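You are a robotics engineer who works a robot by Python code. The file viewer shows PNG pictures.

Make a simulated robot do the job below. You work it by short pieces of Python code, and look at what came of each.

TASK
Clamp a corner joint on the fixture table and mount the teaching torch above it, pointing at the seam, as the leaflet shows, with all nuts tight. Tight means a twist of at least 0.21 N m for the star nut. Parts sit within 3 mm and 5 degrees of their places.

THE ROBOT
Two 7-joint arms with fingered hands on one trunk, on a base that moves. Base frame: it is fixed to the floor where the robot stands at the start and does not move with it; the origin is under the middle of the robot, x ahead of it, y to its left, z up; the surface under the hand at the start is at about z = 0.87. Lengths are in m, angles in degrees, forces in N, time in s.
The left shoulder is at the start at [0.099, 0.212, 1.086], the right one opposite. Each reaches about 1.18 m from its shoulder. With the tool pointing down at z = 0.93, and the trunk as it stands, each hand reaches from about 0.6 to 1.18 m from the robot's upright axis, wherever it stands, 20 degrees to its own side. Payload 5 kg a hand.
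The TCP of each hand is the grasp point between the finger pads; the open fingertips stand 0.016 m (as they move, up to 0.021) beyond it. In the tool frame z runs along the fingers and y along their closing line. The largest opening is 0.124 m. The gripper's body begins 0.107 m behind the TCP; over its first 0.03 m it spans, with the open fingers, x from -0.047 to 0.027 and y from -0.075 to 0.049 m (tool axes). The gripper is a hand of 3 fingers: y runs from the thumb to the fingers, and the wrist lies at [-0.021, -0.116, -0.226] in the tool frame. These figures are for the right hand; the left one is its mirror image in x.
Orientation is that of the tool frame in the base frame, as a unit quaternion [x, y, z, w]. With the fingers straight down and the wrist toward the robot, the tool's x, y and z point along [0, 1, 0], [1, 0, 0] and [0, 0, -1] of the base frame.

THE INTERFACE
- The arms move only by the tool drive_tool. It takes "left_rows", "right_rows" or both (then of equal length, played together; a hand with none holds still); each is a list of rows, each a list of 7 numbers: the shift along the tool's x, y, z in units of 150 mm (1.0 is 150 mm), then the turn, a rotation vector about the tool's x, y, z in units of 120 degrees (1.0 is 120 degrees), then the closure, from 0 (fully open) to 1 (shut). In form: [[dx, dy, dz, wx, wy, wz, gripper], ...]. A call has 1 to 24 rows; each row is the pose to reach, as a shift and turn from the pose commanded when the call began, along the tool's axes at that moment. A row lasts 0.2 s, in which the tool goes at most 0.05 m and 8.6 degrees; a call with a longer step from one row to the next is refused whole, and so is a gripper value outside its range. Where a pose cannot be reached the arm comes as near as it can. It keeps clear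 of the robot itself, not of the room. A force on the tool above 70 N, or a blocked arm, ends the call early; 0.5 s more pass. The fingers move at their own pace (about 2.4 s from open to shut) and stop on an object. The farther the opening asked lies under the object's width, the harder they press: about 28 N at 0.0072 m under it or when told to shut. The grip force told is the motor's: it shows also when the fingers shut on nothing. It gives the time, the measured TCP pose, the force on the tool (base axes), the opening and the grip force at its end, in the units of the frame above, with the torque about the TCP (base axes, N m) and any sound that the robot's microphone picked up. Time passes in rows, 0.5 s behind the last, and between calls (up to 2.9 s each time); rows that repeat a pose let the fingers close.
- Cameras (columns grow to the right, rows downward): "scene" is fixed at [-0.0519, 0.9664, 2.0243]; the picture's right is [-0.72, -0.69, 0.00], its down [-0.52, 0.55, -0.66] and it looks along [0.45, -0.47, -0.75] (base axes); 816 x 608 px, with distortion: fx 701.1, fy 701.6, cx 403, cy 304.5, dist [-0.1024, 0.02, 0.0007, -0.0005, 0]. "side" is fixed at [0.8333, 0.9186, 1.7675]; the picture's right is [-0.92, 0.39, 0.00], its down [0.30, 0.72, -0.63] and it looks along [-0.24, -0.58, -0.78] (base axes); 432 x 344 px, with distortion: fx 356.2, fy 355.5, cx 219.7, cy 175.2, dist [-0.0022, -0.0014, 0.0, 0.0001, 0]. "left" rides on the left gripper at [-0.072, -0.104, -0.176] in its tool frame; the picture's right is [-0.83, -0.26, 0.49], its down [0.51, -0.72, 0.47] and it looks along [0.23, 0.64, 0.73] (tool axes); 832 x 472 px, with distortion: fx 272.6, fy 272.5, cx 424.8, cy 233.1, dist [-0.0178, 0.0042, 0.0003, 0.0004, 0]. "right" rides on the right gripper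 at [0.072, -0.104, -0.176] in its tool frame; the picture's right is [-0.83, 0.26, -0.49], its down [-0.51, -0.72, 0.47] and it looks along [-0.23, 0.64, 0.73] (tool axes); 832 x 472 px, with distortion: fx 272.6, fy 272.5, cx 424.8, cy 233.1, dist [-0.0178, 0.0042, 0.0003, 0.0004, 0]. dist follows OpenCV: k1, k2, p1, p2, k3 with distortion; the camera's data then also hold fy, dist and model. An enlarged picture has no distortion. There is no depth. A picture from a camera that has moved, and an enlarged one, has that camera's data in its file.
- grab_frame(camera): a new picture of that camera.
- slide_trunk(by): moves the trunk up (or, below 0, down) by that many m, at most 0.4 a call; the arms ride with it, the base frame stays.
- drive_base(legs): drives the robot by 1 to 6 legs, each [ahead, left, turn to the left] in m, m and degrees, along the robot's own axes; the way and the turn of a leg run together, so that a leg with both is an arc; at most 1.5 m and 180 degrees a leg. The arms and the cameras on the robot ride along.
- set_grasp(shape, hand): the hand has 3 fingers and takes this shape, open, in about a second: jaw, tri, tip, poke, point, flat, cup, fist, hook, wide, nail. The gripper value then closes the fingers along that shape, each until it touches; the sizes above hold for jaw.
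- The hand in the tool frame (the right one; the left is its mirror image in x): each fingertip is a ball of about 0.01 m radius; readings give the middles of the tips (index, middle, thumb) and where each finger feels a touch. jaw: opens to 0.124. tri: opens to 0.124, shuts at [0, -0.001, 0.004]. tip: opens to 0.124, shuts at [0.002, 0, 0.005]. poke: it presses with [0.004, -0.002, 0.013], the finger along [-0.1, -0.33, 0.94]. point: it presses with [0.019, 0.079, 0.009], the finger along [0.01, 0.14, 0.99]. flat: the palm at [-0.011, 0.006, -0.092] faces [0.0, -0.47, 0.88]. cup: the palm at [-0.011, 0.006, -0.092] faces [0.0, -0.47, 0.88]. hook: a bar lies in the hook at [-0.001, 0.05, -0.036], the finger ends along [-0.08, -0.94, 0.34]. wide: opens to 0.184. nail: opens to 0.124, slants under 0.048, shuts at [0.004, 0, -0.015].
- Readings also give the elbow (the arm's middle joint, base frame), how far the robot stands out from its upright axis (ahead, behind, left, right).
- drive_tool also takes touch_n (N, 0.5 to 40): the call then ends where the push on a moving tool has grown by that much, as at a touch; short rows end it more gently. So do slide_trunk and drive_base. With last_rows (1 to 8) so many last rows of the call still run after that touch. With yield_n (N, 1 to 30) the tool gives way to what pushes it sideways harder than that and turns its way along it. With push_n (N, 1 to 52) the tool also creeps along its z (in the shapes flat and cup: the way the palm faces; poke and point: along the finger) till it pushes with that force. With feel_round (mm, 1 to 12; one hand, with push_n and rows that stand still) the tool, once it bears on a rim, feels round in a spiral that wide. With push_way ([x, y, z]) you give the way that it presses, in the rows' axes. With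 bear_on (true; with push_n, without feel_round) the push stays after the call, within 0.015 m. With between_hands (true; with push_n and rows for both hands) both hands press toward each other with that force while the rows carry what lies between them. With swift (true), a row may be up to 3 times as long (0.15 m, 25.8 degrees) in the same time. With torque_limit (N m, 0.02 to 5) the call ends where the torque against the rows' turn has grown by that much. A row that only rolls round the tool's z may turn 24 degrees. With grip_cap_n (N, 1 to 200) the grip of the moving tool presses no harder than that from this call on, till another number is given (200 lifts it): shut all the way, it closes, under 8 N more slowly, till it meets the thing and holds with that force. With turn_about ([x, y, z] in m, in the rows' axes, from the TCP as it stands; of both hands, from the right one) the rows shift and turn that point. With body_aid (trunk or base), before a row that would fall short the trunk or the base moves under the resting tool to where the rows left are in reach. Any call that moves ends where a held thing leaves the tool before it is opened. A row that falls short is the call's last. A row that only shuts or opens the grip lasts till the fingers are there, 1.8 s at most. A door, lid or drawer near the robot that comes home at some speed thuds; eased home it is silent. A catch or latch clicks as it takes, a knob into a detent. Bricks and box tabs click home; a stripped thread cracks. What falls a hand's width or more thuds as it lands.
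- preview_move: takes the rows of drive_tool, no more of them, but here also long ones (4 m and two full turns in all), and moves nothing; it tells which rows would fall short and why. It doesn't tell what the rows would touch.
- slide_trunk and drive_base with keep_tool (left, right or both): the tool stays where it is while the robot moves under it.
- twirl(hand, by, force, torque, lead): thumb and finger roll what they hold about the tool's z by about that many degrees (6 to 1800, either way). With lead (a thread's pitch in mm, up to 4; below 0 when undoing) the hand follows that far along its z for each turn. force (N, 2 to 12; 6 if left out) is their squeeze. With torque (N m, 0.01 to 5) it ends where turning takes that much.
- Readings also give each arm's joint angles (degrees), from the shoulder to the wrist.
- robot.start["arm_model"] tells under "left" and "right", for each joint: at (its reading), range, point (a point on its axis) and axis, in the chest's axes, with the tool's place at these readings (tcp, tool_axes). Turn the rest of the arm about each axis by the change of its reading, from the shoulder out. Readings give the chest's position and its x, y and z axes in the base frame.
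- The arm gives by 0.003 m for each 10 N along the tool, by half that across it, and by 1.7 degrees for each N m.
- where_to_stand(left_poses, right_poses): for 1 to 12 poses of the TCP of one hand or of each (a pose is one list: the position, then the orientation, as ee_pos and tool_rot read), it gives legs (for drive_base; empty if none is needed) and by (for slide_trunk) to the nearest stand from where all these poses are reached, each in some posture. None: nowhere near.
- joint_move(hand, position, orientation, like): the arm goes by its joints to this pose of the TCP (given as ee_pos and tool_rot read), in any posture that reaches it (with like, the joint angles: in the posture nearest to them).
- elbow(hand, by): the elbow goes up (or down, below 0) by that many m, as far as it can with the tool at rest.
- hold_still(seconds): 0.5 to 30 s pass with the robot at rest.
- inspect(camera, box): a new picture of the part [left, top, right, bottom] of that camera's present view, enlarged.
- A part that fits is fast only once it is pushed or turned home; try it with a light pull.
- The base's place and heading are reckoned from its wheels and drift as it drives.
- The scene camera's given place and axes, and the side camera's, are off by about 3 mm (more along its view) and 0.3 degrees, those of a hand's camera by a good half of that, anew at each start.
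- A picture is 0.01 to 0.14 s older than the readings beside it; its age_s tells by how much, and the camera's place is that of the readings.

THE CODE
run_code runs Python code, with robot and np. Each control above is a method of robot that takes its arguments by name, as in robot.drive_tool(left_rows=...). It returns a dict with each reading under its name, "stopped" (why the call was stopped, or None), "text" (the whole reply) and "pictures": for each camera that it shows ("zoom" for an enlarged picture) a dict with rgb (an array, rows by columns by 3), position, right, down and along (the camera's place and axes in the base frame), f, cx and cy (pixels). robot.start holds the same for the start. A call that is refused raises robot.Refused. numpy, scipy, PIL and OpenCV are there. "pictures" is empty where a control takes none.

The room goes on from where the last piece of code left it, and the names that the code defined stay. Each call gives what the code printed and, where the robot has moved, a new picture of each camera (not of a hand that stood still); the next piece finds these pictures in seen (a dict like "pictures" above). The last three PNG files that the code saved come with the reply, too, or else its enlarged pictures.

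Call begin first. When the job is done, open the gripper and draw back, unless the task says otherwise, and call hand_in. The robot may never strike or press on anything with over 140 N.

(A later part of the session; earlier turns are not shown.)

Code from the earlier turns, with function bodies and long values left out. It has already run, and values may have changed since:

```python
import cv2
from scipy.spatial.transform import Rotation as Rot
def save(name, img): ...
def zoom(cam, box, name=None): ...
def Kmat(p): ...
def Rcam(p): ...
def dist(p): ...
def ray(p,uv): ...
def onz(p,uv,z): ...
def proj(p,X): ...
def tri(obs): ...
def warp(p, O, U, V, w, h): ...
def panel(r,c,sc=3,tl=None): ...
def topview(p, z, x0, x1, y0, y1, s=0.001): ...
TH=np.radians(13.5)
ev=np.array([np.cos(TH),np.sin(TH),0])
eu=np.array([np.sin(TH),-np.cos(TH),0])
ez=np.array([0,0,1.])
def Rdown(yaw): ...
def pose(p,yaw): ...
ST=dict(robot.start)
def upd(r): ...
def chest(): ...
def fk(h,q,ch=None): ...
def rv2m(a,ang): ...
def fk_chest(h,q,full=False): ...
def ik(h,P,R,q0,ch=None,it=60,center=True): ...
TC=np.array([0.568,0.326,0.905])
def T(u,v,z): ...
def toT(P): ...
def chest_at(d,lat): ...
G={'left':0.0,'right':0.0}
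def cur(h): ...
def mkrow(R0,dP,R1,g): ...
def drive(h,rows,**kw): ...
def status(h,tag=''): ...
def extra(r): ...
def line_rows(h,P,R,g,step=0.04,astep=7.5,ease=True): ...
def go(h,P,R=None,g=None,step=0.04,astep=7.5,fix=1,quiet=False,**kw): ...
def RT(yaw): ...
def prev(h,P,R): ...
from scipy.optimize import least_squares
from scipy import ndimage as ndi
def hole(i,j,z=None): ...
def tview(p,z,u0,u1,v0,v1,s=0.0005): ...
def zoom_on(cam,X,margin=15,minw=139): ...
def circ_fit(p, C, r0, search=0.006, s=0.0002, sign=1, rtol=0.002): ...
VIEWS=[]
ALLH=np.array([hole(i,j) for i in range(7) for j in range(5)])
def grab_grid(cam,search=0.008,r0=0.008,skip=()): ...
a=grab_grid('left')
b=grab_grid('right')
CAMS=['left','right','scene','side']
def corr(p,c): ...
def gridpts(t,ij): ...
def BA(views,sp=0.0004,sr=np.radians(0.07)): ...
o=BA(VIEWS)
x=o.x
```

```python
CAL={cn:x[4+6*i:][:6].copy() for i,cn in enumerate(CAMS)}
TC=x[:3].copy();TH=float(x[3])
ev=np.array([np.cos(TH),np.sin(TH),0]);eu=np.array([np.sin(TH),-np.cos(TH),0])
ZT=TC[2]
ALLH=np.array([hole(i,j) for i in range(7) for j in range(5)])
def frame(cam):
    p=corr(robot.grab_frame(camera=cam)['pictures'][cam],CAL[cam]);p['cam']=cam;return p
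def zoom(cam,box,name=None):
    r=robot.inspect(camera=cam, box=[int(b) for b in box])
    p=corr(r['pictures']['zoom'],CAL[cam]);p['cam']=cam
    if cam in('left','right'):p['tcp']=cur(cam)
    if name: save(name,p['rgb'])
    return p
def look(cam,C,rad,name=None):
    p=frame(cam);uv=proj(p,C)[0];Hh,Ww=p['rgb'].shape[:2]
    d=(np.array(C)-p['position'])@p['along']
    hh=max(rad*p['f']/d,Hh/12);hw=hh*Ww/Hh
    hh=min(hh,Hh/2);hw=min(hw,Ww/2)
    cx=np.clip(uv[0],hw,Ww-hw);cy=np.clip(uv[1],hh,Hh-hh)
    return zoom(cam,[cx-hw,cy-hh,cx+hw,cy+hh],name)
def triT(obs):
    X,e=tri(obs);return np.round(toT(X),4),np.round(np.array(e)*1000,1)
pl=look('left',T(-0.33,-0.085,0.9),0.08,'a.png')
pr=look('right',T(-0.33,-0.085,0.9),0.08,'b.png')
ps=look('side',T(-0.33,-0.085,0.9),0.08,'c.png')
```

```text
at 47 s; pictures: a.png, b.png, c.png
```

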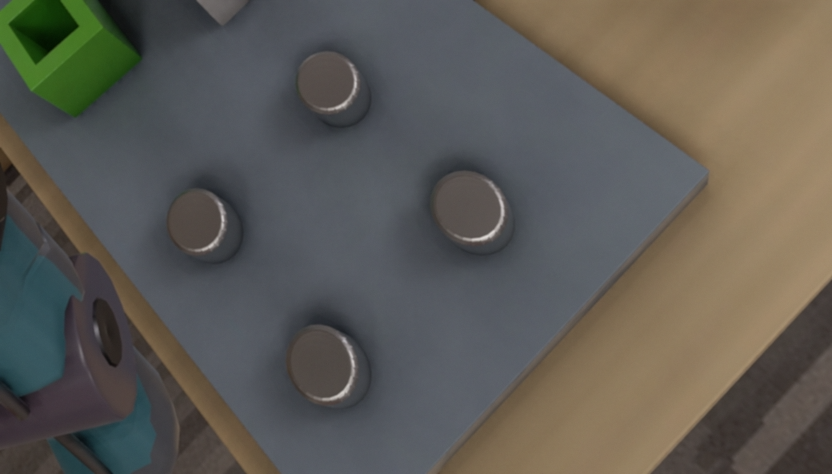

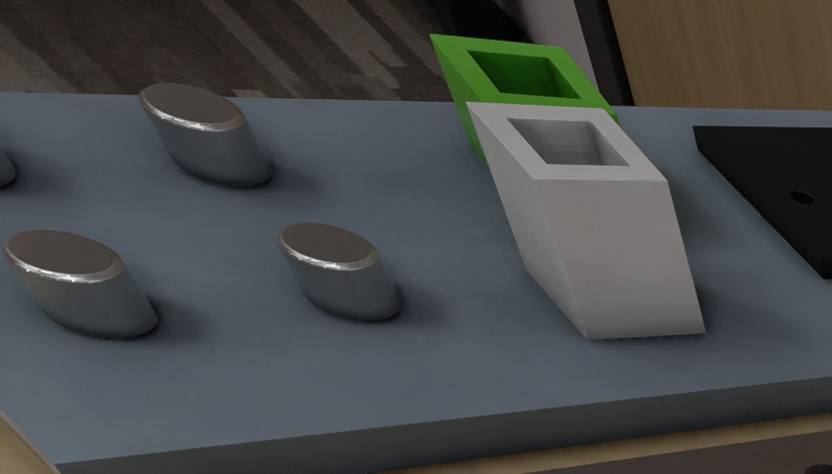

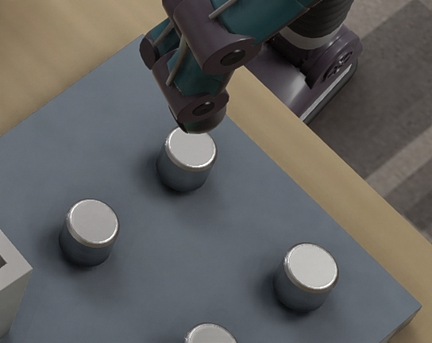

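```python
print(triT([(pl,(327,80)),(pr,(326,243)),(ps,(93,221))]))
print(triT([(pl,(469,205)),(pr,(63,252)),(ps,(191,147))]))
print(triT([(pl,(196,218)),(pr,(191,104))]))
print(triT([(pl,(321,362)),(ps,(311,265))]))
print('tray',triT([(pl,(222,25)),(pr,(586,338))]))
def circle(C,r,n=40,ax=None):
    t=np.linspace(0,2*np.pi,n);a,b=(eu,ev) if ax is None else ax
    return C+np.outer(np.cos(t),a)*r+np.outer(np.sin(t),b)*r
def boxl(C,du,dv,z0,z1,yaw=0):
    a=np.radians(yaw);U_=eu*np.cos(a)+ev*np.sin(a);V_=-eu*np.sin(a)+ev*np.cos(a)
    c=[C[:2].tolist()+[0]+np.zeros(3) if False else np.array([C[0],C[1],0])+U_*su*du/2+V_*sv*dv/2 for su,sv in((-1,-1),(1,-1),(1,1),(-1,1),(-1,-1))]
    c=np.array(c)
    return [c+ez*z0,c+ez*z1]+[np.array([k+ez*z0,k+ez*z1]) for k in c[:4]]
def over(p,lines,col=(0,255,0),img=None,gain=1.3):
    im=np.ascontiguousarray(np.clip(p['rgb']*gain,0,255).astype(np.uint8)) if img is None else img
    for L in lines:
        uv=proj(p,L)
        if len(uv)==1: cv2.drawMarker(im,tuple(int(round(a)) for a in uv[0]),col,cv2.MARKER_CROSS,9,1)
        else: cv2.polylines(im,[np.round(uv*16).astype(np.int32)],False,col,1,cv2.LINE_AA,4)
    return im
def stack(ims):
    w=max(i.shape[1] for i in ims)
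    return np.vstack([np.pad(i,((0,2),(0,w-i.shape[1]),(0,0))) for i in ims])
```

```text
(array([-0.3092, -0.0249,  0.8914]), array([1.5, 1.1, 1.2]))
(array([-0.3094, -0.0897,  0.8912]), array([1.2, 0.7, 1.3]))
(array([-0.384 , -0.0241,  0.8907]), array([1.3, 1.3]))
(array([-0.3846, -0.0893,  0.8946]), array([0.6, 0.6]))
tray (array([-0.3195,  0.0487,  0.8347]), array([3.5, 3.5]))
at 47 s; pictures: none, as the robot has not moved
```

```python
def grip(h,g,n=1,**kw):
    return drive(h,[[0,0,0,0,0,0,float(g)]]*n,**kw)
def shape(h,s):
    r=upd(robot.set_grasp(shape=s,hand=h));G[h]=0.0;return r
TAB={}
for s in('jaw','tri','tip','nail'):
    shape('left',s);TAB[s]=[]
    for g in(0,0.3,0.5,0.6,0.7,0.8,0.9):
        r=grip('left',g,3)
        TAB[s].append((g,ST['left_grip_width'],np.array(ST['left_fingertips'])))
        print(s,g,ST['left_grip_width'],ST['left_fingertips'])
        if g==0.8:
            p=frame('left');TAB[s+'img']=p['rgb'][100:472,250:650]
save('a.png',np.vstack([np.hstack([TAB['jawimg'],TAB['triimg']]),np.hstack([TAB['tipimg'],TAB['nailimg']])]))
```

```text
jaw 0 0.1238 [[-0.009, 0.0707, 0.0043], [0.0163, 0.0724, 0.0052], [-0.0006, -0.0724, 0.0027]]
jaw 0.3 0.087 [[-0.0083, 0.0526, 0.0055], [0.0148, 0.053, 0.0052], [0.0002, -0.0538, 0.0043]]
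jaw 0.5 0.0611 [[-0.0075, 0.0394, 0.0051], [0.0142, 0.0414, 0.0043], [-0.0006, -0.0419, 0.004]]
jaw 0.6 0.0478 [[-0.0081, 0.0345, 0.0053], [0.0138, 0.0345, 0.0048], [-0.0001, -0.0346, 0.0035]]
jaw 0.7 0.0377 [[-0.0083, 0.0284, 0.0049], [0.0151, 0.0294, 0.0053], [0.0004, -0.0298, 0.0029]]
jaw 0.8 0.0235 [[-0.008, 0.0224, 0.005], [0.0165, 0.0217, 0.0056], [-0.0006, -0.0231, 0.0041]]
jaw 0.9 0.0128 [[-0.0082, 0.0161, 0.0048], [0.0165, 0.0168, 0.005], [-0.0003, -0.0176, 0.0035]]
tri 0 0.1182 [[-0.0115, 0.0674, 0.0053], [0.0126, 0.071, 0.0046], [0.0001, -0.0729, 0.0022]]
tri 0.3 0.0861 [[-0.0128, 0.0531, 0.0047], [0.0127, 0.0529, 0.0052], [-0.0001, -0.0536, 0.0025]]
tri 0.5 0.0624 [[-0.0123, 0.0412, 0.0051], [0.0128, 0.0413, 0.0052], [0.0005, -0.0423, 0.0032]]
tri 0.6 0.0494 [[-0.0115, 0.0348, 0.006], [0.0124, 0.0335, 0.0047], [-0.0001, -0.0361, 0.0029]]
tri 0.7 0.0362 [[-0.0123, 0.0285, 0.0042], [0.0117, 0.0275, 0.0051], [0.0003, -0.0294, 0.0031]]
tri 0.8 0.0241 [[-0.0116, 0.0222, 0.0051], [0.0124, 0.0222, 0.0049], [-0.0003, -0.0232, 0.0039]]
tri 0.9 0.011 [[-0.0122, 0.0156, 0.0057], [0.0116, 0.015, 0.0051], [-0.0007, -0.0172, 0.0038]]
tip 0 0.1194 [[-0.0008, 0.0715, 0.0029], [0.0132, -0.0046, -0.0569], [0.0002, -0.0718, 0.0021]]
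tip 0.3 0.0843 [[-0.0007, 0.0535, 0.005], [0.0123, -0.0039, -0.0564], [-0.0002, -0.0532, 0.0044]]
tip 0.5 0.0619 [[0.0002, 0.0414, 0.0047], [0.0123, -0.0039, -0.0564], [-0.0004, -0.0433, 0.0038]]
tip 0.6 0.0511 [[-0.0009, 0.0342, 0.005], [0.0126, -0.0066, -0.0567], [-0.0003, -0.0363, 0.0032]]
tip 0.7 0.0362 [[-0.0005, 0.0278, 0.0044], [0.0122, -0.0038, -0.0555], [0.0003, -0.0296, 0.0027]]
tip 0.8 0.023 [[-0.0024, 0.0217, 0.0053], [0.0128, -0.0033, -0.0574], [0.0004, -0.0234, 0.0043]]
tip 0.9 0.0108 [[-0.0034, 0.0155, 0.005], [0.0128, -0.0033, -0.0574], [-0.0005, -0.0163, 0.0043]]
nail 0 0.1107 [[-0.0007, 0.0706, 0.0025], [0.0128, -0.0033, -0.0574], [0.0, -0.0719, 0.0019]]
nail 0.3 0.0899 [[-0.0009, 0.0531, 0.0049], [0.0128, -0.0033, -0.0574], [-0.0002, -0.0538, 0.0046]]
nail 0.5 0.0619 [[-0.0006, 0.04, -0.0025], [0.0128, -0.0033, -0.0574], [0.0, -0.0421, -0.0051]]
nail 0.6 0.0496 [[-0.0031, 0.0336, -0.0128], [0.0133, -0.0048, -0.0568], [-0.0023, -0.0342, -0.0148]]
nail 0.7 0.0379 [[-0.0041, 0.0289, -0.0145], [0.0127, -0.0038, -0.0566], [-0.0032, -0.0291, -0.0167]]
nail 0.8 0.0246 [[-0.0051, 0.0225, -0.0126], [0.013, -0.0042, -0.0565], [-0.0033, -0.0228, -0.0164]]
nail 0.9 0.0124 [[-0.0062, 0.016, -0.014], [0.0134, -0.0035, -0.0559], [-0.0033, -0.0165, -0.0153]]
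at 89 s; pictures: scene, left, side, a.png
```

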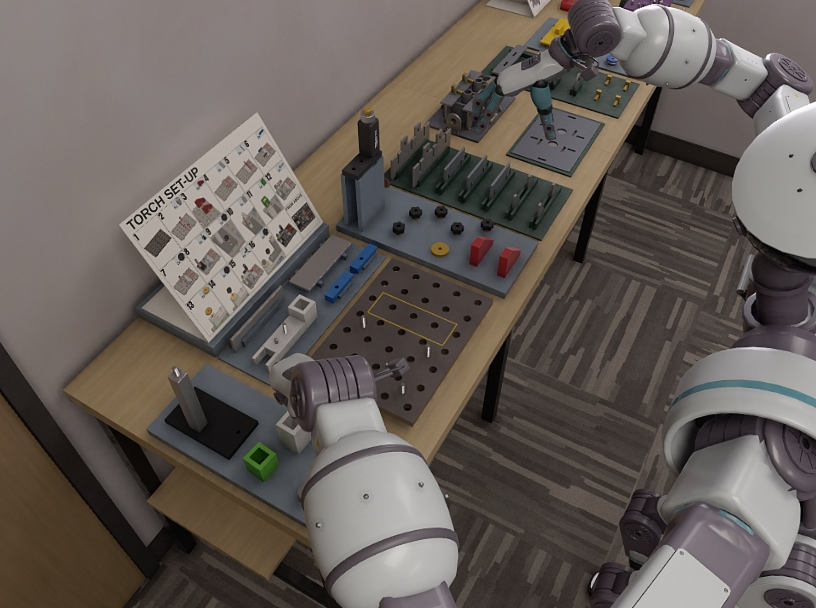

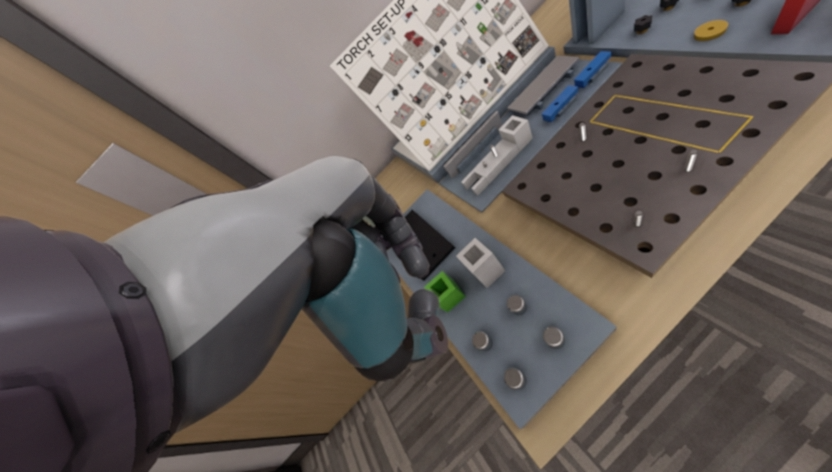

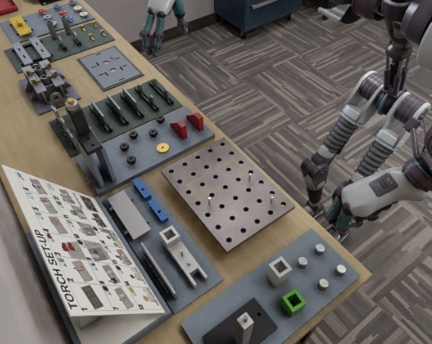

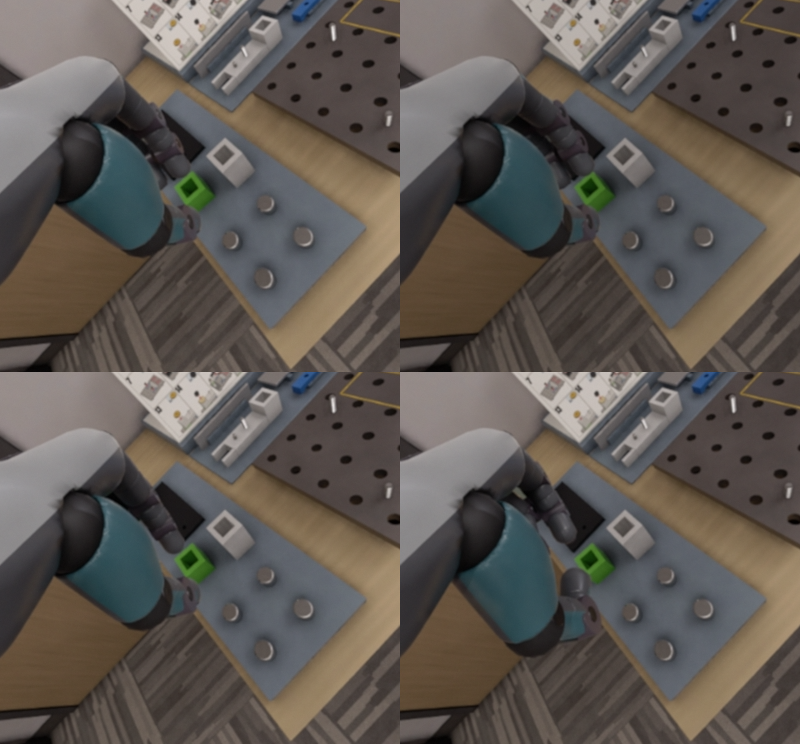

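```python
def gw(w): return float(np.clip(1-w/0.124,0,1))
shape('left','tri')
go('left',T(-0.3094,-0.0897,0.96),-20,g=gw(0.052))
go('right',T(-0.02,0.0,1.03),60)
upd(robot.hold_still(seconds=0.5))
pl=look('left',T(-0.345,-0.06,0.885),0.06,'a.png')
pr=look('right',T(-0.345,-0.06,0.885),0.06,'b.png')
```

```text
>> left joints allow a turn about the tool's z of: [210.0, -120.0]
 left T [-0.309  -0.0916  0.9584] yaw -19.8 tilt [-0.2 -0.1] F [ 1.5  0.6 -0.4] M [-0.01 -0.01 -0.03] w 0.0480 gf 0.0 stop: None
   >> right joints allow a turn about the tool's z of: [150.0, -180.0]
 right T [-0.0201 -0.0009  1.0276] yaw 60.1 tilt [-0.3 -0. ] F [ 0.  -0.2  0.5] M [-0.01  0.01  0.02] w 0.1236 gf 0.1 stop: None
at 95 s; pictures: scene, right, left, side, a.png, b.png
```

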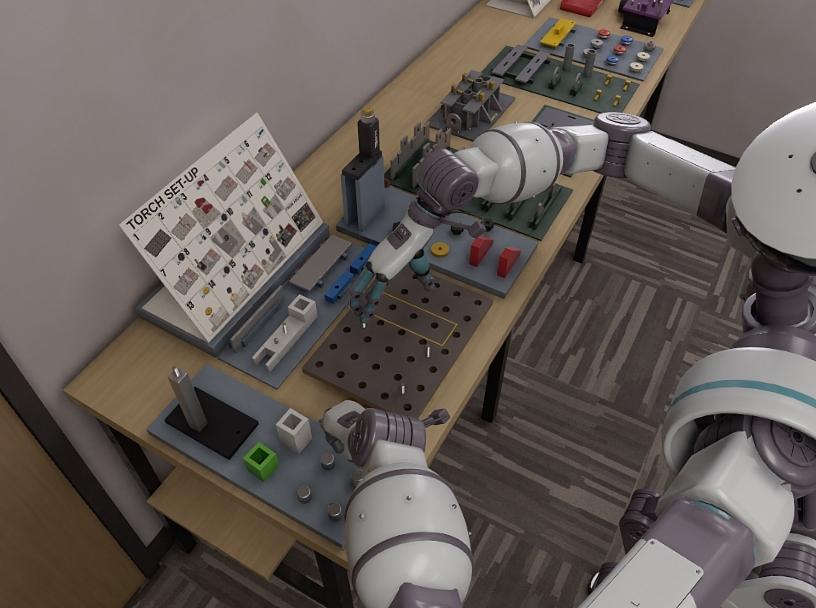

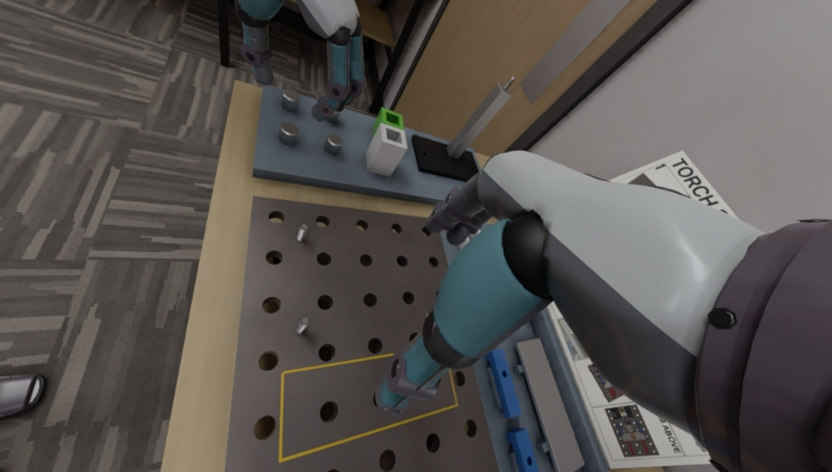

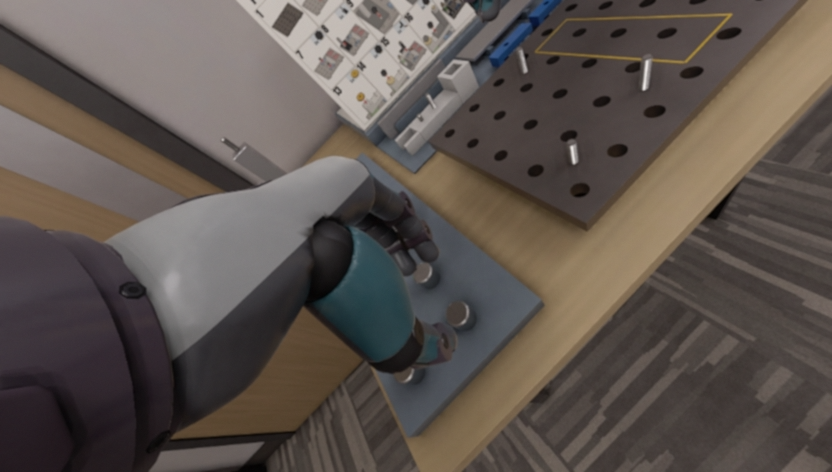

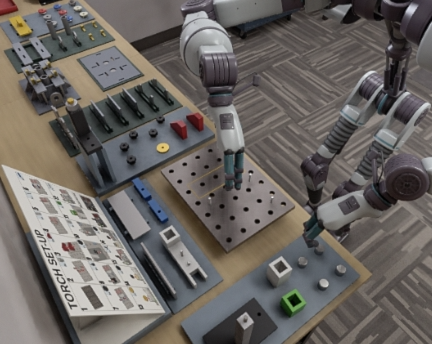

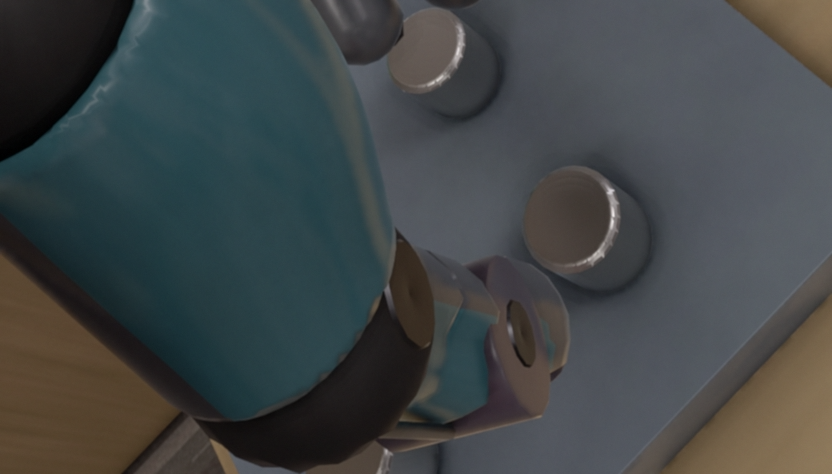

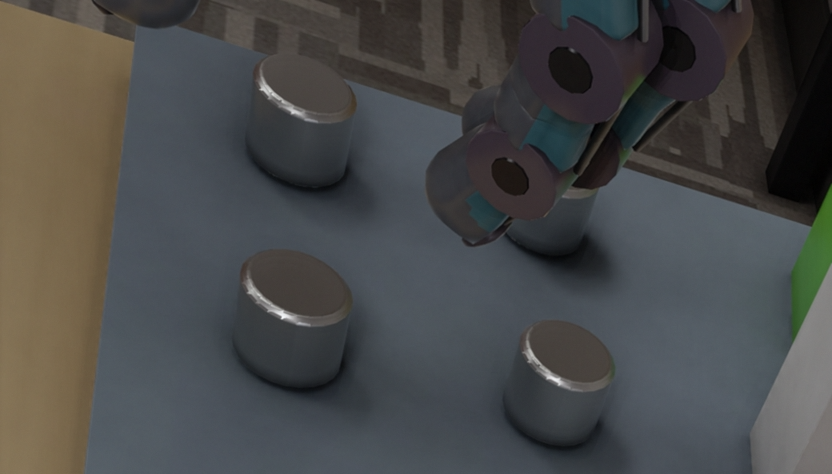

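```python
print(triT([(pl,(569,217)),(pr,(297,283))]))
print(triT([(pl,(425,49)),(pr,(567,352))]))
print(toT(onz(pr,[(305,85)],0.892)))
def cyl(C,r,z0,z1): return [circle(np.r_[C[:2],z0],r),circle(np.r_[C[:2],z1],r)]
L=[]
for u,v in[(-0.3093,-0.025),(-0.3094,-0.0897),(-0.384,-0.024),(-0.3846,-0.0893)]: L+=cyl(T(u,v,0),0.012,0.870,0.892)
save('a.png',stack([over(pl,L),over(pr,L)]))
P,R=cur('left')
p=look('right',P+ez*0.04,0.09)
im=warp(p,P-R[:,1]*0.12+ez*0.14,R[:,1]*0.0004,-ez*0.0004,600,450)
im=np.ascontiguousarray(np.clip(im*1.4,0,255).astype(np.uint8))
for k in range(0,600,25):cv2.line(im,(k,0),(k,450),(255,255,0) if k==300 else (0,120,0),1)
for k in range(0,450,25):cv2.line(im,(0,k),(600,k),(255,255,0) if k==350 else (0,120,0),1)
save('b.png',cv2.resize(im,None,fx=1.5,fy=1.5))
```

```text
(array([-0.3115, -0.0893,  0.8906]), array([0.6, 0.6]))
(array([-0.3115, -0.0243,  0.8904]), array([0.5, 0.5]))
[[-0.384 -0.09   0.892]]
at 95 s; pictures: a.png, b.png
```

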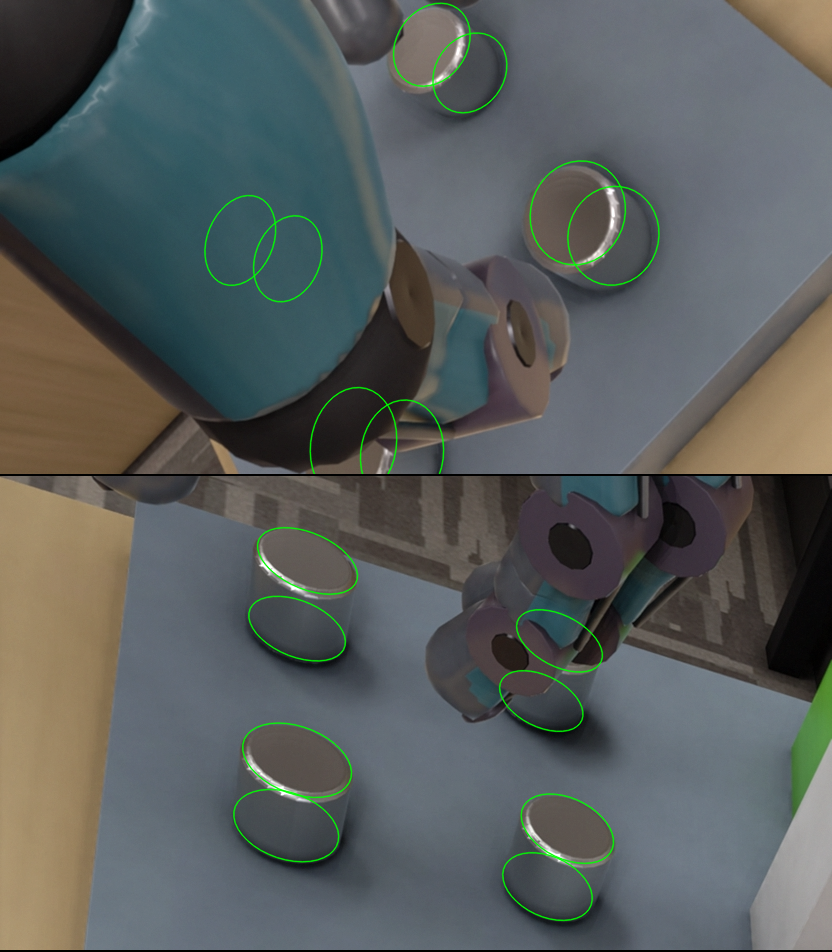

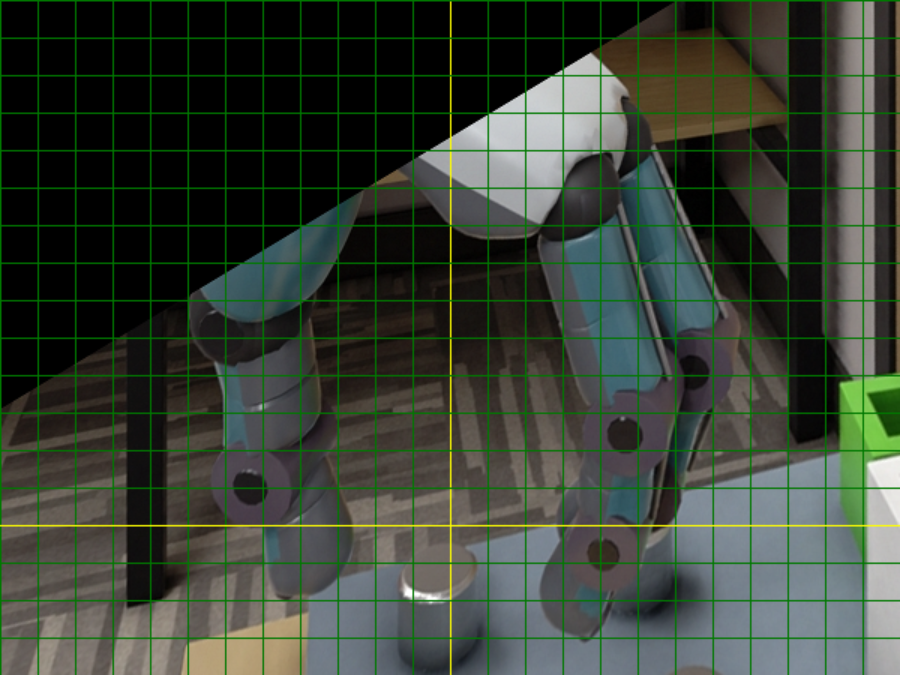

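```python
def settle(s=0.5): return upd(robot.hold_still(seconds=s))
def fine(h,P,R=None,g=None,tol=0.0004,n=3,quiet=False,**kw):
    if R is None:R=cur(h)[1]
    if np.isscalar(R):R=RT(R)
    for k in range(n):
        P0,R0=cur(h)
        if k and np.linalg.norm(P0-P)<tol and np.degrees(Rot.from_matrix(R0.T@R).magnitude())<0.25:break
        r=go(h,P,R,g,quiet=True,**kw)
        if r['stopped']:return r
        if 'out of reach' in r['text']: extra(r);break
    if not quiet:status(h)
    return r
def rel(h,d,g=None,step=0.01,hold=1,quiet=False,**kw):
    # d in table axes
    if g is None:g=G[h]
    P0,R0=cur(h);dP=eu*d[0]+ev*d[1]+ez*d[2]
    n=int(min(24-hold,max(1,np.ceil(np.linalg.norm(dP)/step))))
    rows=[mkrow(R0,dP*k/n,R0,g) for k in range(1,n+1)]
    r=drive(h,rows+rows[-1:]*hold,**kw)
    if not quiet:extra2(r);status(h)
    return r
def extra2(r):
    known=('clock','left_ee','right_ee','left_tool','right_tool','left_wrist','right_wrist','left_ft','right_ft','left_grip_w','right_grip_w','left_grasp','right_grasp','left_shape','right_shape','left_fingertips','right_fingertips','left_joint','right_joint','left_elbow','right_elbow','trunk travel','robot x','stands out','chest ','left joints allow','right joints allow')
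    s=[l for l in r['text'].split('\n') if not l.startswith(known)]
    if s:print('   >>',' | '.join(s))
extra=extra2
print(toT(onz(pl,[(569,217),(425,49)],0.891)))
PINS=[(-0.3112,-0.0897),(-0.3112,-0.0247),(-0.386,-0.0895),(-0.386,-0.0245)]
R=RT(-45)
tgt=T(*PINS[0],0)-R[:,1]*0.0013
fine('left',tgt+ez*0.925,R,g=gw(0.042))
rel('left',(0,0,-0.036),touch_n=4)
fine('left',tgt+ez*0.889,R)
pr=look('right',T(-0.311,-0.09,0.89),0.05,'b.png')
pl=look('left',T(-0.311,-0.09,0.89),0.05,'a.png')
```

```text
[[-0.3117 -0.0889  0.891 ]
 [-0.3116 -0.0241  0.891 ]]
 left T [-0.3124 -0.0904  0.9252] yaw -45.1 tilt [-0.3  0.4] F [-0.8  0.6  0. ] M [-0.   -0.02 -0.02] w 0.0415 gf 0.1 stop: None
 left T [-0.3117 -0.0894  0.8894] yaw -45.1 tilt [-0.3  0.4] F [-0.6 -0.8  0.3] M [-0.02  0.    0.01] w 0.0415 gf 0.1 stop: None
 left T [-0.3121 -0.0904  0.8878] yaw -45.1 tilt [ 0.  -0.1] F [1.  0.9 0. ] M [ 0.01 -0.03 -0.04] w 0.0415 gf 0.0 stop: None
at 101 s; pictures: scene, left, side, b.png, a.png
```

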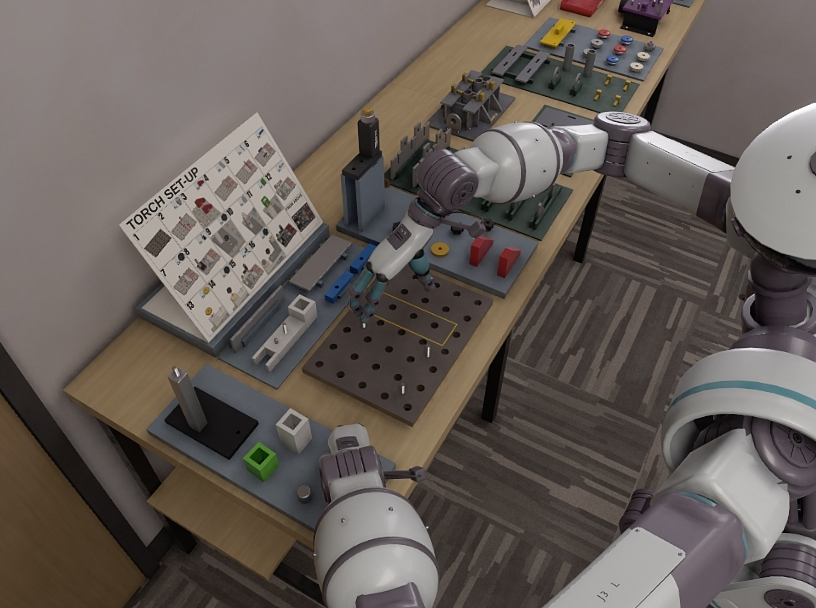

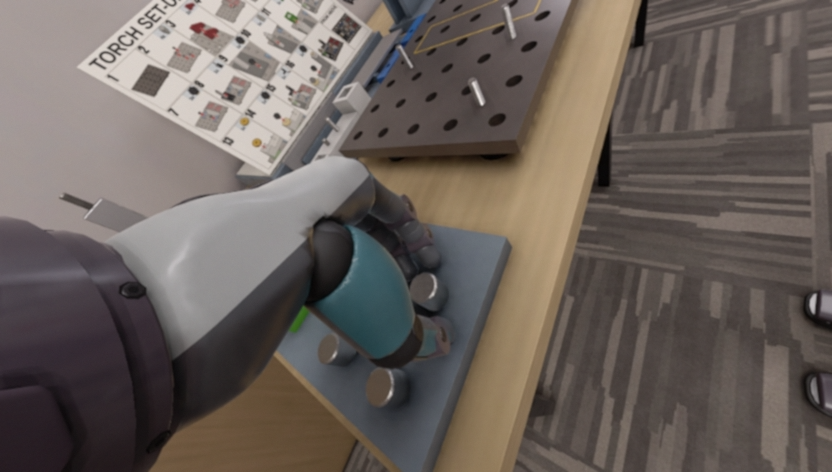

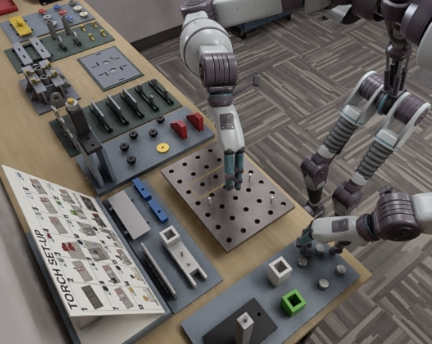

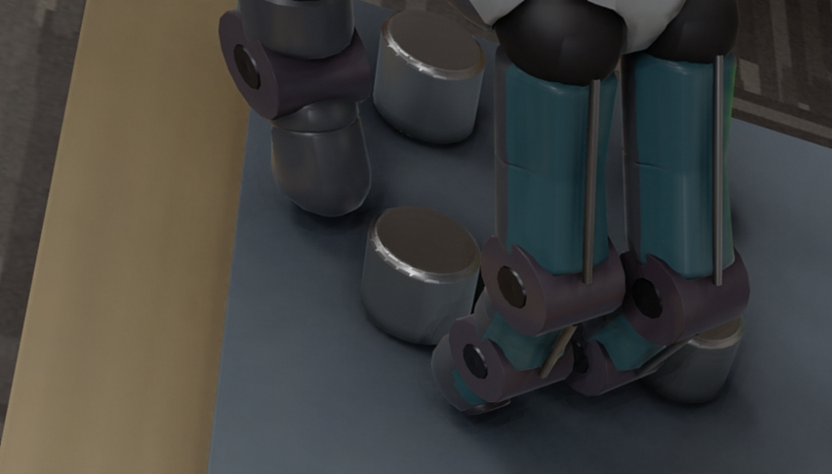

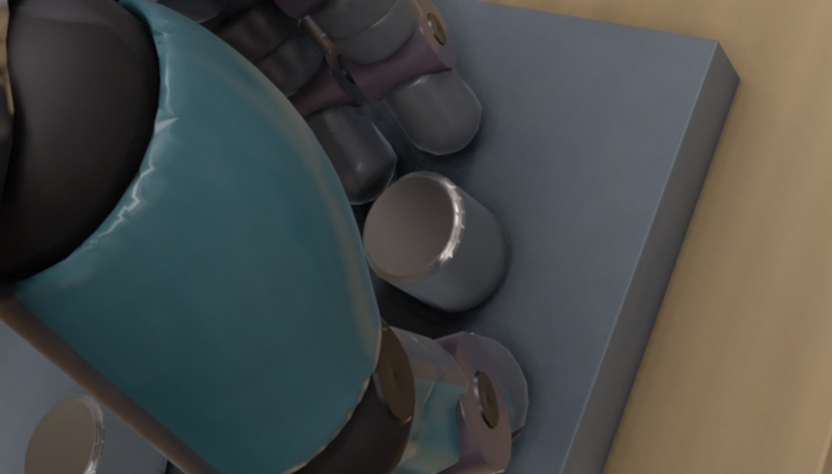

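```python
r=grip('left',1.0,3,grip_cap_n=15);extra(r);status('left');print(ST['left_fingertips'])
pl0=look('left',T(-0.311,-0.09,0.89),0.05)
rel('left',(0,0,0.012),step=0.003)
rel('left',(0,0,0.05),step=0.008)
P,R=cur('left')
pr=look('right',P-ez*0.01,0.04,'b.png')
pl=look('left',P-ez*0.01,0.04,'a.png')
```

```text
>> left_mean force: [0.86, -0.58, 0.27] | left_touch: [[-0.0094, 0.0114, 0.0046], [0.0071, 0.0088, 0.0041], [-0.0016, -0.0122, 0.0034]] | right_mean force: [0.14, 0.14, 0.03]
 left T [-0.3121 -0.0903  0.8878] yaw -45.1 tilt [ 0.3 -0. ] F [1.2 1.6 1.5] M [ 0.02 -0.07  0.04] w 0.0154 gf 15.2 stop: None
[[-0.0121, 0.016, 0.0061], [0.0123, 0.0154, 0.0039], [0.0002, -0.0201, 0.0035]]
   >> left_touch: [[-0.0079, 0.0116, 0.0046], [0.0067, 0.0107, 0.004], [-0.0007, -0.012, 0.0033]]
 left T [-0.3128 -0.0883  0.9007] yaw -45.1 tilt [ 0.  -0.1] F [ 0.5 -0.6 -0.7] M [-0.01 -0.04  0.  ] w 0.0166 gf 10.1 stop: None
   >> left_touch: [[-0.0086, 0.0103, 0.005], [0.0077, 0.0098, 0.0036], [-0.0015, -0.0113, 0.0033]]
 left T [-0.3131 -0.0902  0.9503] yaw -45.1 tilt [ 0.  -0.1] F [-0.7  0.4 -1.3] M [-0.01 -0.02 -0.02] w 0.0167 gf 14.8 stop: None
at 107 s; pictures: scene, left, side, b.png, a.png
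```

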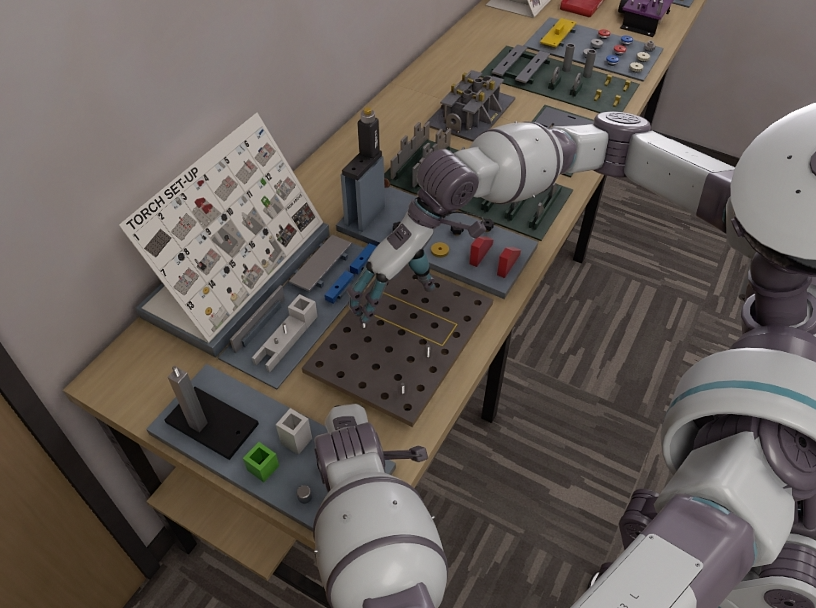

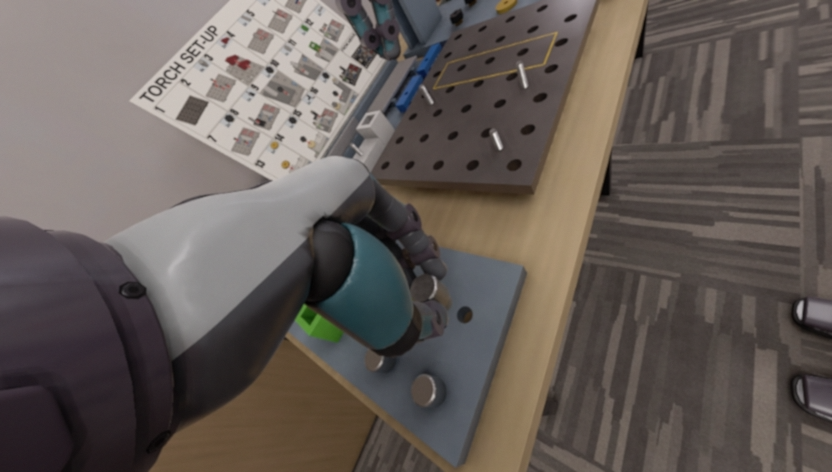

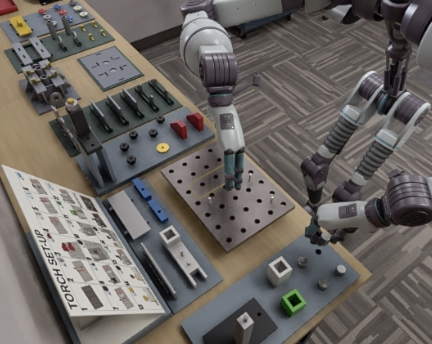

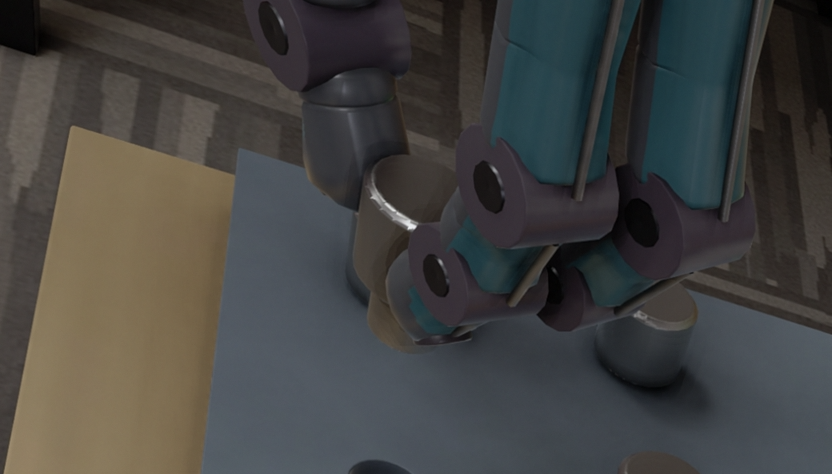

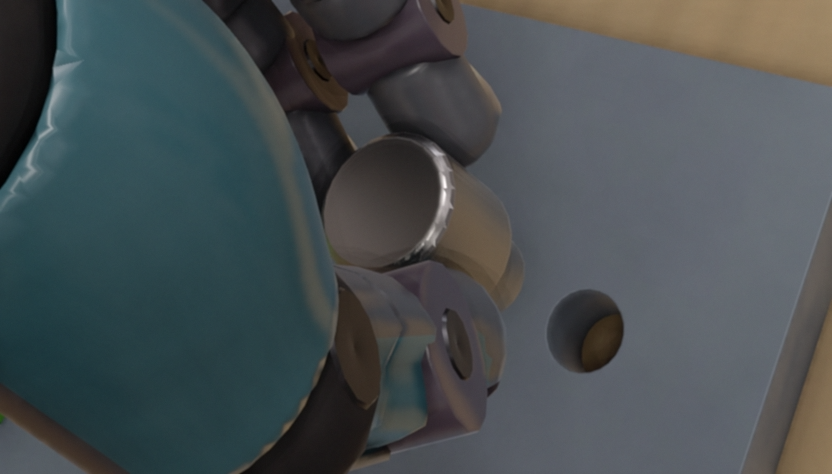

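```python
MOUNT={}
for h in('left','right'):
    ts=[];Rs=[]
    for v in VIEWS:
        if v['cam']==h:
            p=corr(v['p'],CAL[h]);P,R=v['tcp']
            ts.append(R.T@(p['position']-P));Rs.append(R.T@Rcam(p).T)
    MOUNT[h]=(np.mean(ts,0),Rot.from_matrix(np.array(Rs)).mean().as_matrix());print(h,MOUNT[h][0],np.std(ts,0))
def toolof(p):
    t,Rm=MOUNT[p['cam']];R=Rot.from_matrix(Rcam(p).T@Rm.T).as_matrix()
    return p['position']-R@t,R
def intool(p,L):
    P,R=toolof(p);return [P+np.array(l)@R.T for l in L]
def tcirc(c,r,n=40):
    t=np.linspace(0,2*np.pi,n);return np.array(c)+np.c_[np.cos(t)*r,np.sin(t)*r,0*t]
def pin_model(x,y,z=-0.0025):return [tcirc((x,y,z+0.001),0.012),tcirc((x,y,z+0.021),0.012),tcirc((x,y,z+0.037),0.0075)]
def hit_tool(p,uv,z):
    P,R=toolof(p);d=ray(p,uv)@R;o=R.T@(p['position']-P)
    return o+d*((z-o[2])/d[:,2])[:,None]
print(hit_tool(pl,[(384,200)],-0.0025))
X,e=tri([(pl,(384,200)),(pr,(418,192))]);P,R=toolof(pl);print(R.T@(X-P),e)
L=intool(pl,pin_model(0.0,0.0005))
save('a.png',stack([over(pl,L),over(pr,L),over(pl0,intool(pl0,pin_model(0,0.0005)))]))
```

```text
left [-0.0725 -0.1044 -0.1772] [0.0006 0.001  0.0004]
right [ 0.0725 -0.1039 -0.1747] [0.0014 0.0011 0.0003]
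[[-0.0006  0.0016 -0.0025]]
[-0.0019  0.0007 -0.0028] [0.0012276453973689757, 0.0012276453973688727]
at 107 s; pictures: a.png
```

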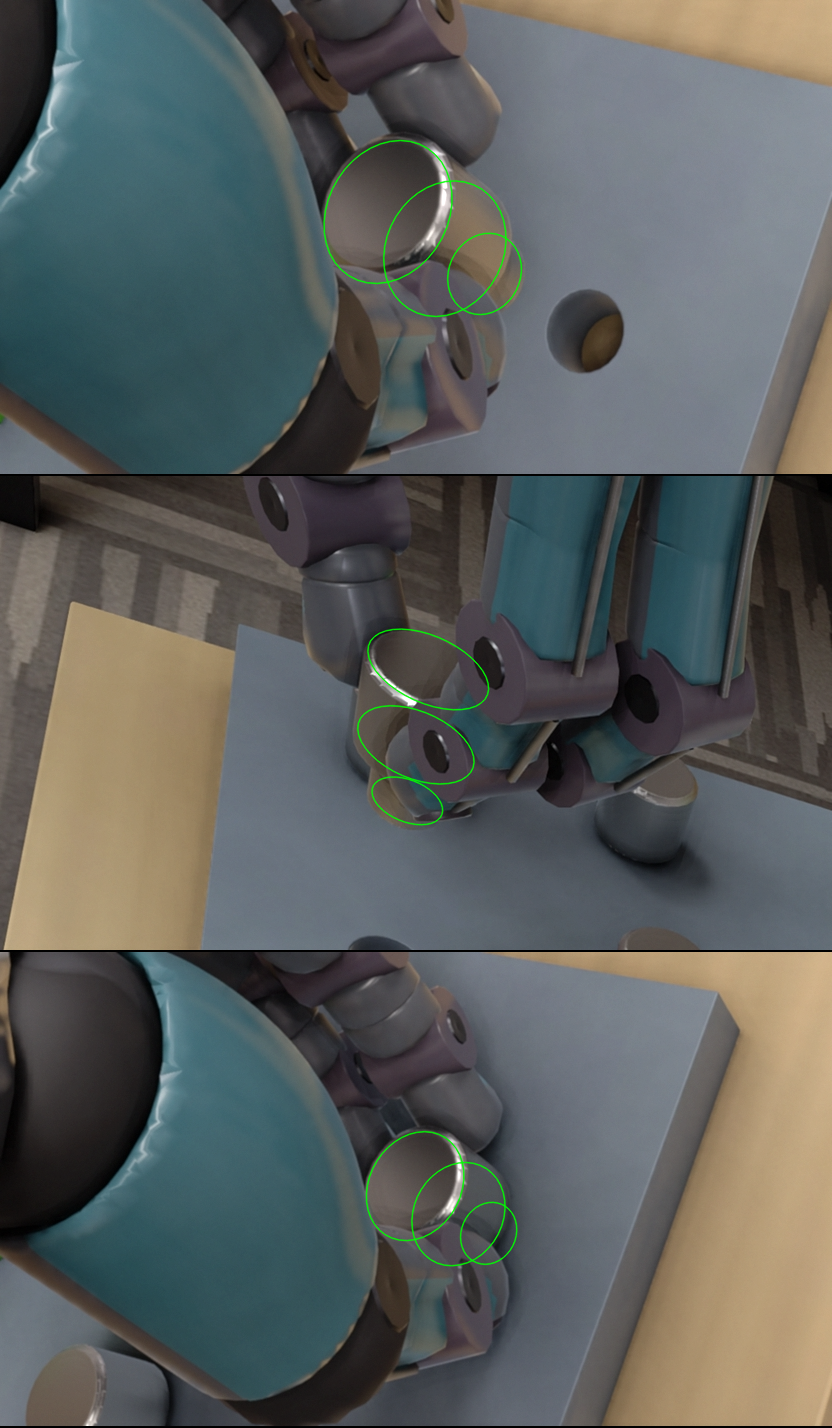

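```python
FIX={}
def _key(p):return tuple(np.round(p['position'],5))
def frame(cam):
    p0=robot.grab_frame(camera=cam)['pictures'][cam];k=_key(p0)
    p=corr(p0,CAL[cam]+(FIX[cam][1] if cam in FIX and FIX[cam][0]==k else 0));p['cam']=cam;p['key']=k;return p
def zoom(cam,box,name=None):
    p0=robot.inspect(camera=cam, box=[int(b) for b in box])['pictures']['zoom'];k=_key(p0)
    p=corr(p0,CAL[cam]+(FIX[cam][1] if cam in FIX and FIX[cam][0]==k else 0));p['cam']=cam;p['key']=k
    if name: save(name,p['rgb'])
    return p
COVER=set()
def refine(cam,quiet=False):
    FIX.pop(cam,None)
    f=frame(cam);Hh,Ww=f['rgb'].shape[:2]
    ij=[(i,j) for i in range(7) for j in range(5) if (i,j) not in COVER]
    X=np.array([hole(*a) for a in ij]);uv=proj(f,X)
    dep=(X-f['position'])@f['along']
    ok=(uv[:,0]>8)&(uv[:,0]<Ww-8)&(uv[:,1]>8)&(uv[:,1]<Hh-8)&(dep>0.05)
    if ok.sum()<3:print('refine: no holes');return f
    l,t=uv[ok].min(0)-20;r_,b=uv[ok].max(0)+20
    p=zoom(cam,[max(0,l),max(0,t),min(Ww,r_),min(Hh,b)])
    obs=[]
    for a,x_,o_ in zip(ij,X,ok):
        if not o_:continue
        o=circ_fit(p,x_,0.0079,0.004)
        if o and o[2]<0.0003 and abs(o[1]-0.0079)<0.0005:obs.append((x_,proj(p,o[0])[0]))
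    if len(obs)<3:print('refine: few holes',len(obs));return f
    Xo=np.array([o[0] for o in obs]);Uo=np.array([o[1] for o in obs])
    dd=np.linalg.norm(Xo-p['position'],axis=1)[:,None]/p['f']
    def res(d):return np.r_[((proj(corr(p,d),Xo)-Uo)*dd/0.00015).ravel(),d/np.r_[[0.001]*3,[np.radians(0.12)]*3]]
    o=least_squares(res,np.zeros(6),loss='soft_l1',x_scale=0.001)
    FIX[cam]=(p['key'],o.x);q=corr(p,o.x)
    if not quiet:
        s=''
        if cam in MOUNT:s='tcp vis %s cam-read %s read %s'%(toT(toolof(q)[0]),toT(toolof(p)[0]),toT(cur(cam)[0]))
        print('refine',cam,len(obs),'rms %.2f'%np.sqrt(np.mean(o.fun**2)),s)
    return q
go('right',T(0.26,0.0,1.05),60)
go('left',T(-0.31,-0.09,1.0),-45)
R=RT(-45);off=R@np.array([-0.0006,0.0015,0])
go('left',hole(3,3,1.0)-off,R)
refine('left');settle();refine('left');settle();refine('left')
for d in [(0,0,-0.02),(0,0,-0.02),(0.001,0,0),(0,0.001,0),(-0.001,-0.001,0)]:
    rel('left',d,quiet=True);refine('left')
refine('right')
```

```text
>> left_touch: [[-0.0081, 0.0115, 0.0051], [0.0071, 0.0105, 0.0043], [-0.0013, -0.0111, 0.0028]]
 right T [ 0.2592 -0.0001  1.0509] yaw 60.2 tilt [0.4 0.2] F [-1.  -0.2 -0.1] M [-0.03 -0.07  0.02] w 0.1236 gf 0.0 stop: None
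   >> left_touch: [[-0.0082, 0.0118, 0.005], [0.0067, 0.0097, 0.0038], [-0.0011, -0.0116, 0.0027]]
 left T [-0.3078 -0.09    1.0003] yaw -45.1 tilt [ 0.  -0.1] F [ 0.   0.  -1.1] M [ 0.02 -0.   -0.01] w 0.0167 gf 14.9 stop: None
   >> left_touch: [[-0.0076, 0.0099, 0.0045], [0.007, 0.0095, 0.0038], [0.0001, -0.0117, 0.0024]]
 left T [-0.0025  0.0498  0.9999] yaw -44.6 tilt [0. 0.] F [-0.2 -0.4 -0.1] M [-0.01 -0.01  0.01] w 0.0153 gf 15.1 stop: None
refine left 24 rms 0.46 tcp vis [-0.0028  0.0499  1.0012] cam-read [-0.002   0.0515  1.0006] read [-0.0025  0.0498  0.9999]
refine left 24 rms 0.47 tcp vis [-0.0024  0.0499  1.0008] cam-read [-0.0022  0.0514  1.0004] read [-0.0026  0.0496  0.9998]
refine left 24 rms 0.43 tcp vis [-0.0022  0.05    1.0005] cam-read [-0.002   0.0514  1.0003] read [-0.0024  0.0497  0.9997]
refine left 24 rms 0.45 tcp vis [-0.0026  0.0505  0.9802] cam-read [-0.004   0.0498  0.9805] read [-0.0027  0.0511  0.9805]
refine left 24 rms 0.36 tcp vis [-0.0024  0.0503  0.9607] cam-read [-0.0021  0.0514  0.9608] read [-0.0013  0.051   0.9611]
refine left 23 rms 0.33 tcp vis [-0.0014  0.0506  0.9604] cam-read [-0.0016  0.0507  0.9605] read [-0.0023  0.0499  0.9584]
refine left 23 rms 0.35 tcp vis [-0.0016  0.0516  0.9604] cam-read [-0.002   0.0523  0.9607] read [-0.0022  0.0515  0.959 ]
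refine left 23 rms 0.32 tcp vis [-0.0025  0.0512  0.9603] cam-read [-0.0024  0.0507  0.9608] read [-0.0019  0.052   0.9599]
refine right 33 rms 0.31 tcp vis [ 0.2605 -0.0013  1.0514] cam-read [ 0.2605 -0.0016  1.0504] read [ 0.2612 -0.0011  1.0509]
at 117 s; pictures: scene, right, left, side, 199_zoom.png, 202_zoom.png, 204_zoom.png
```

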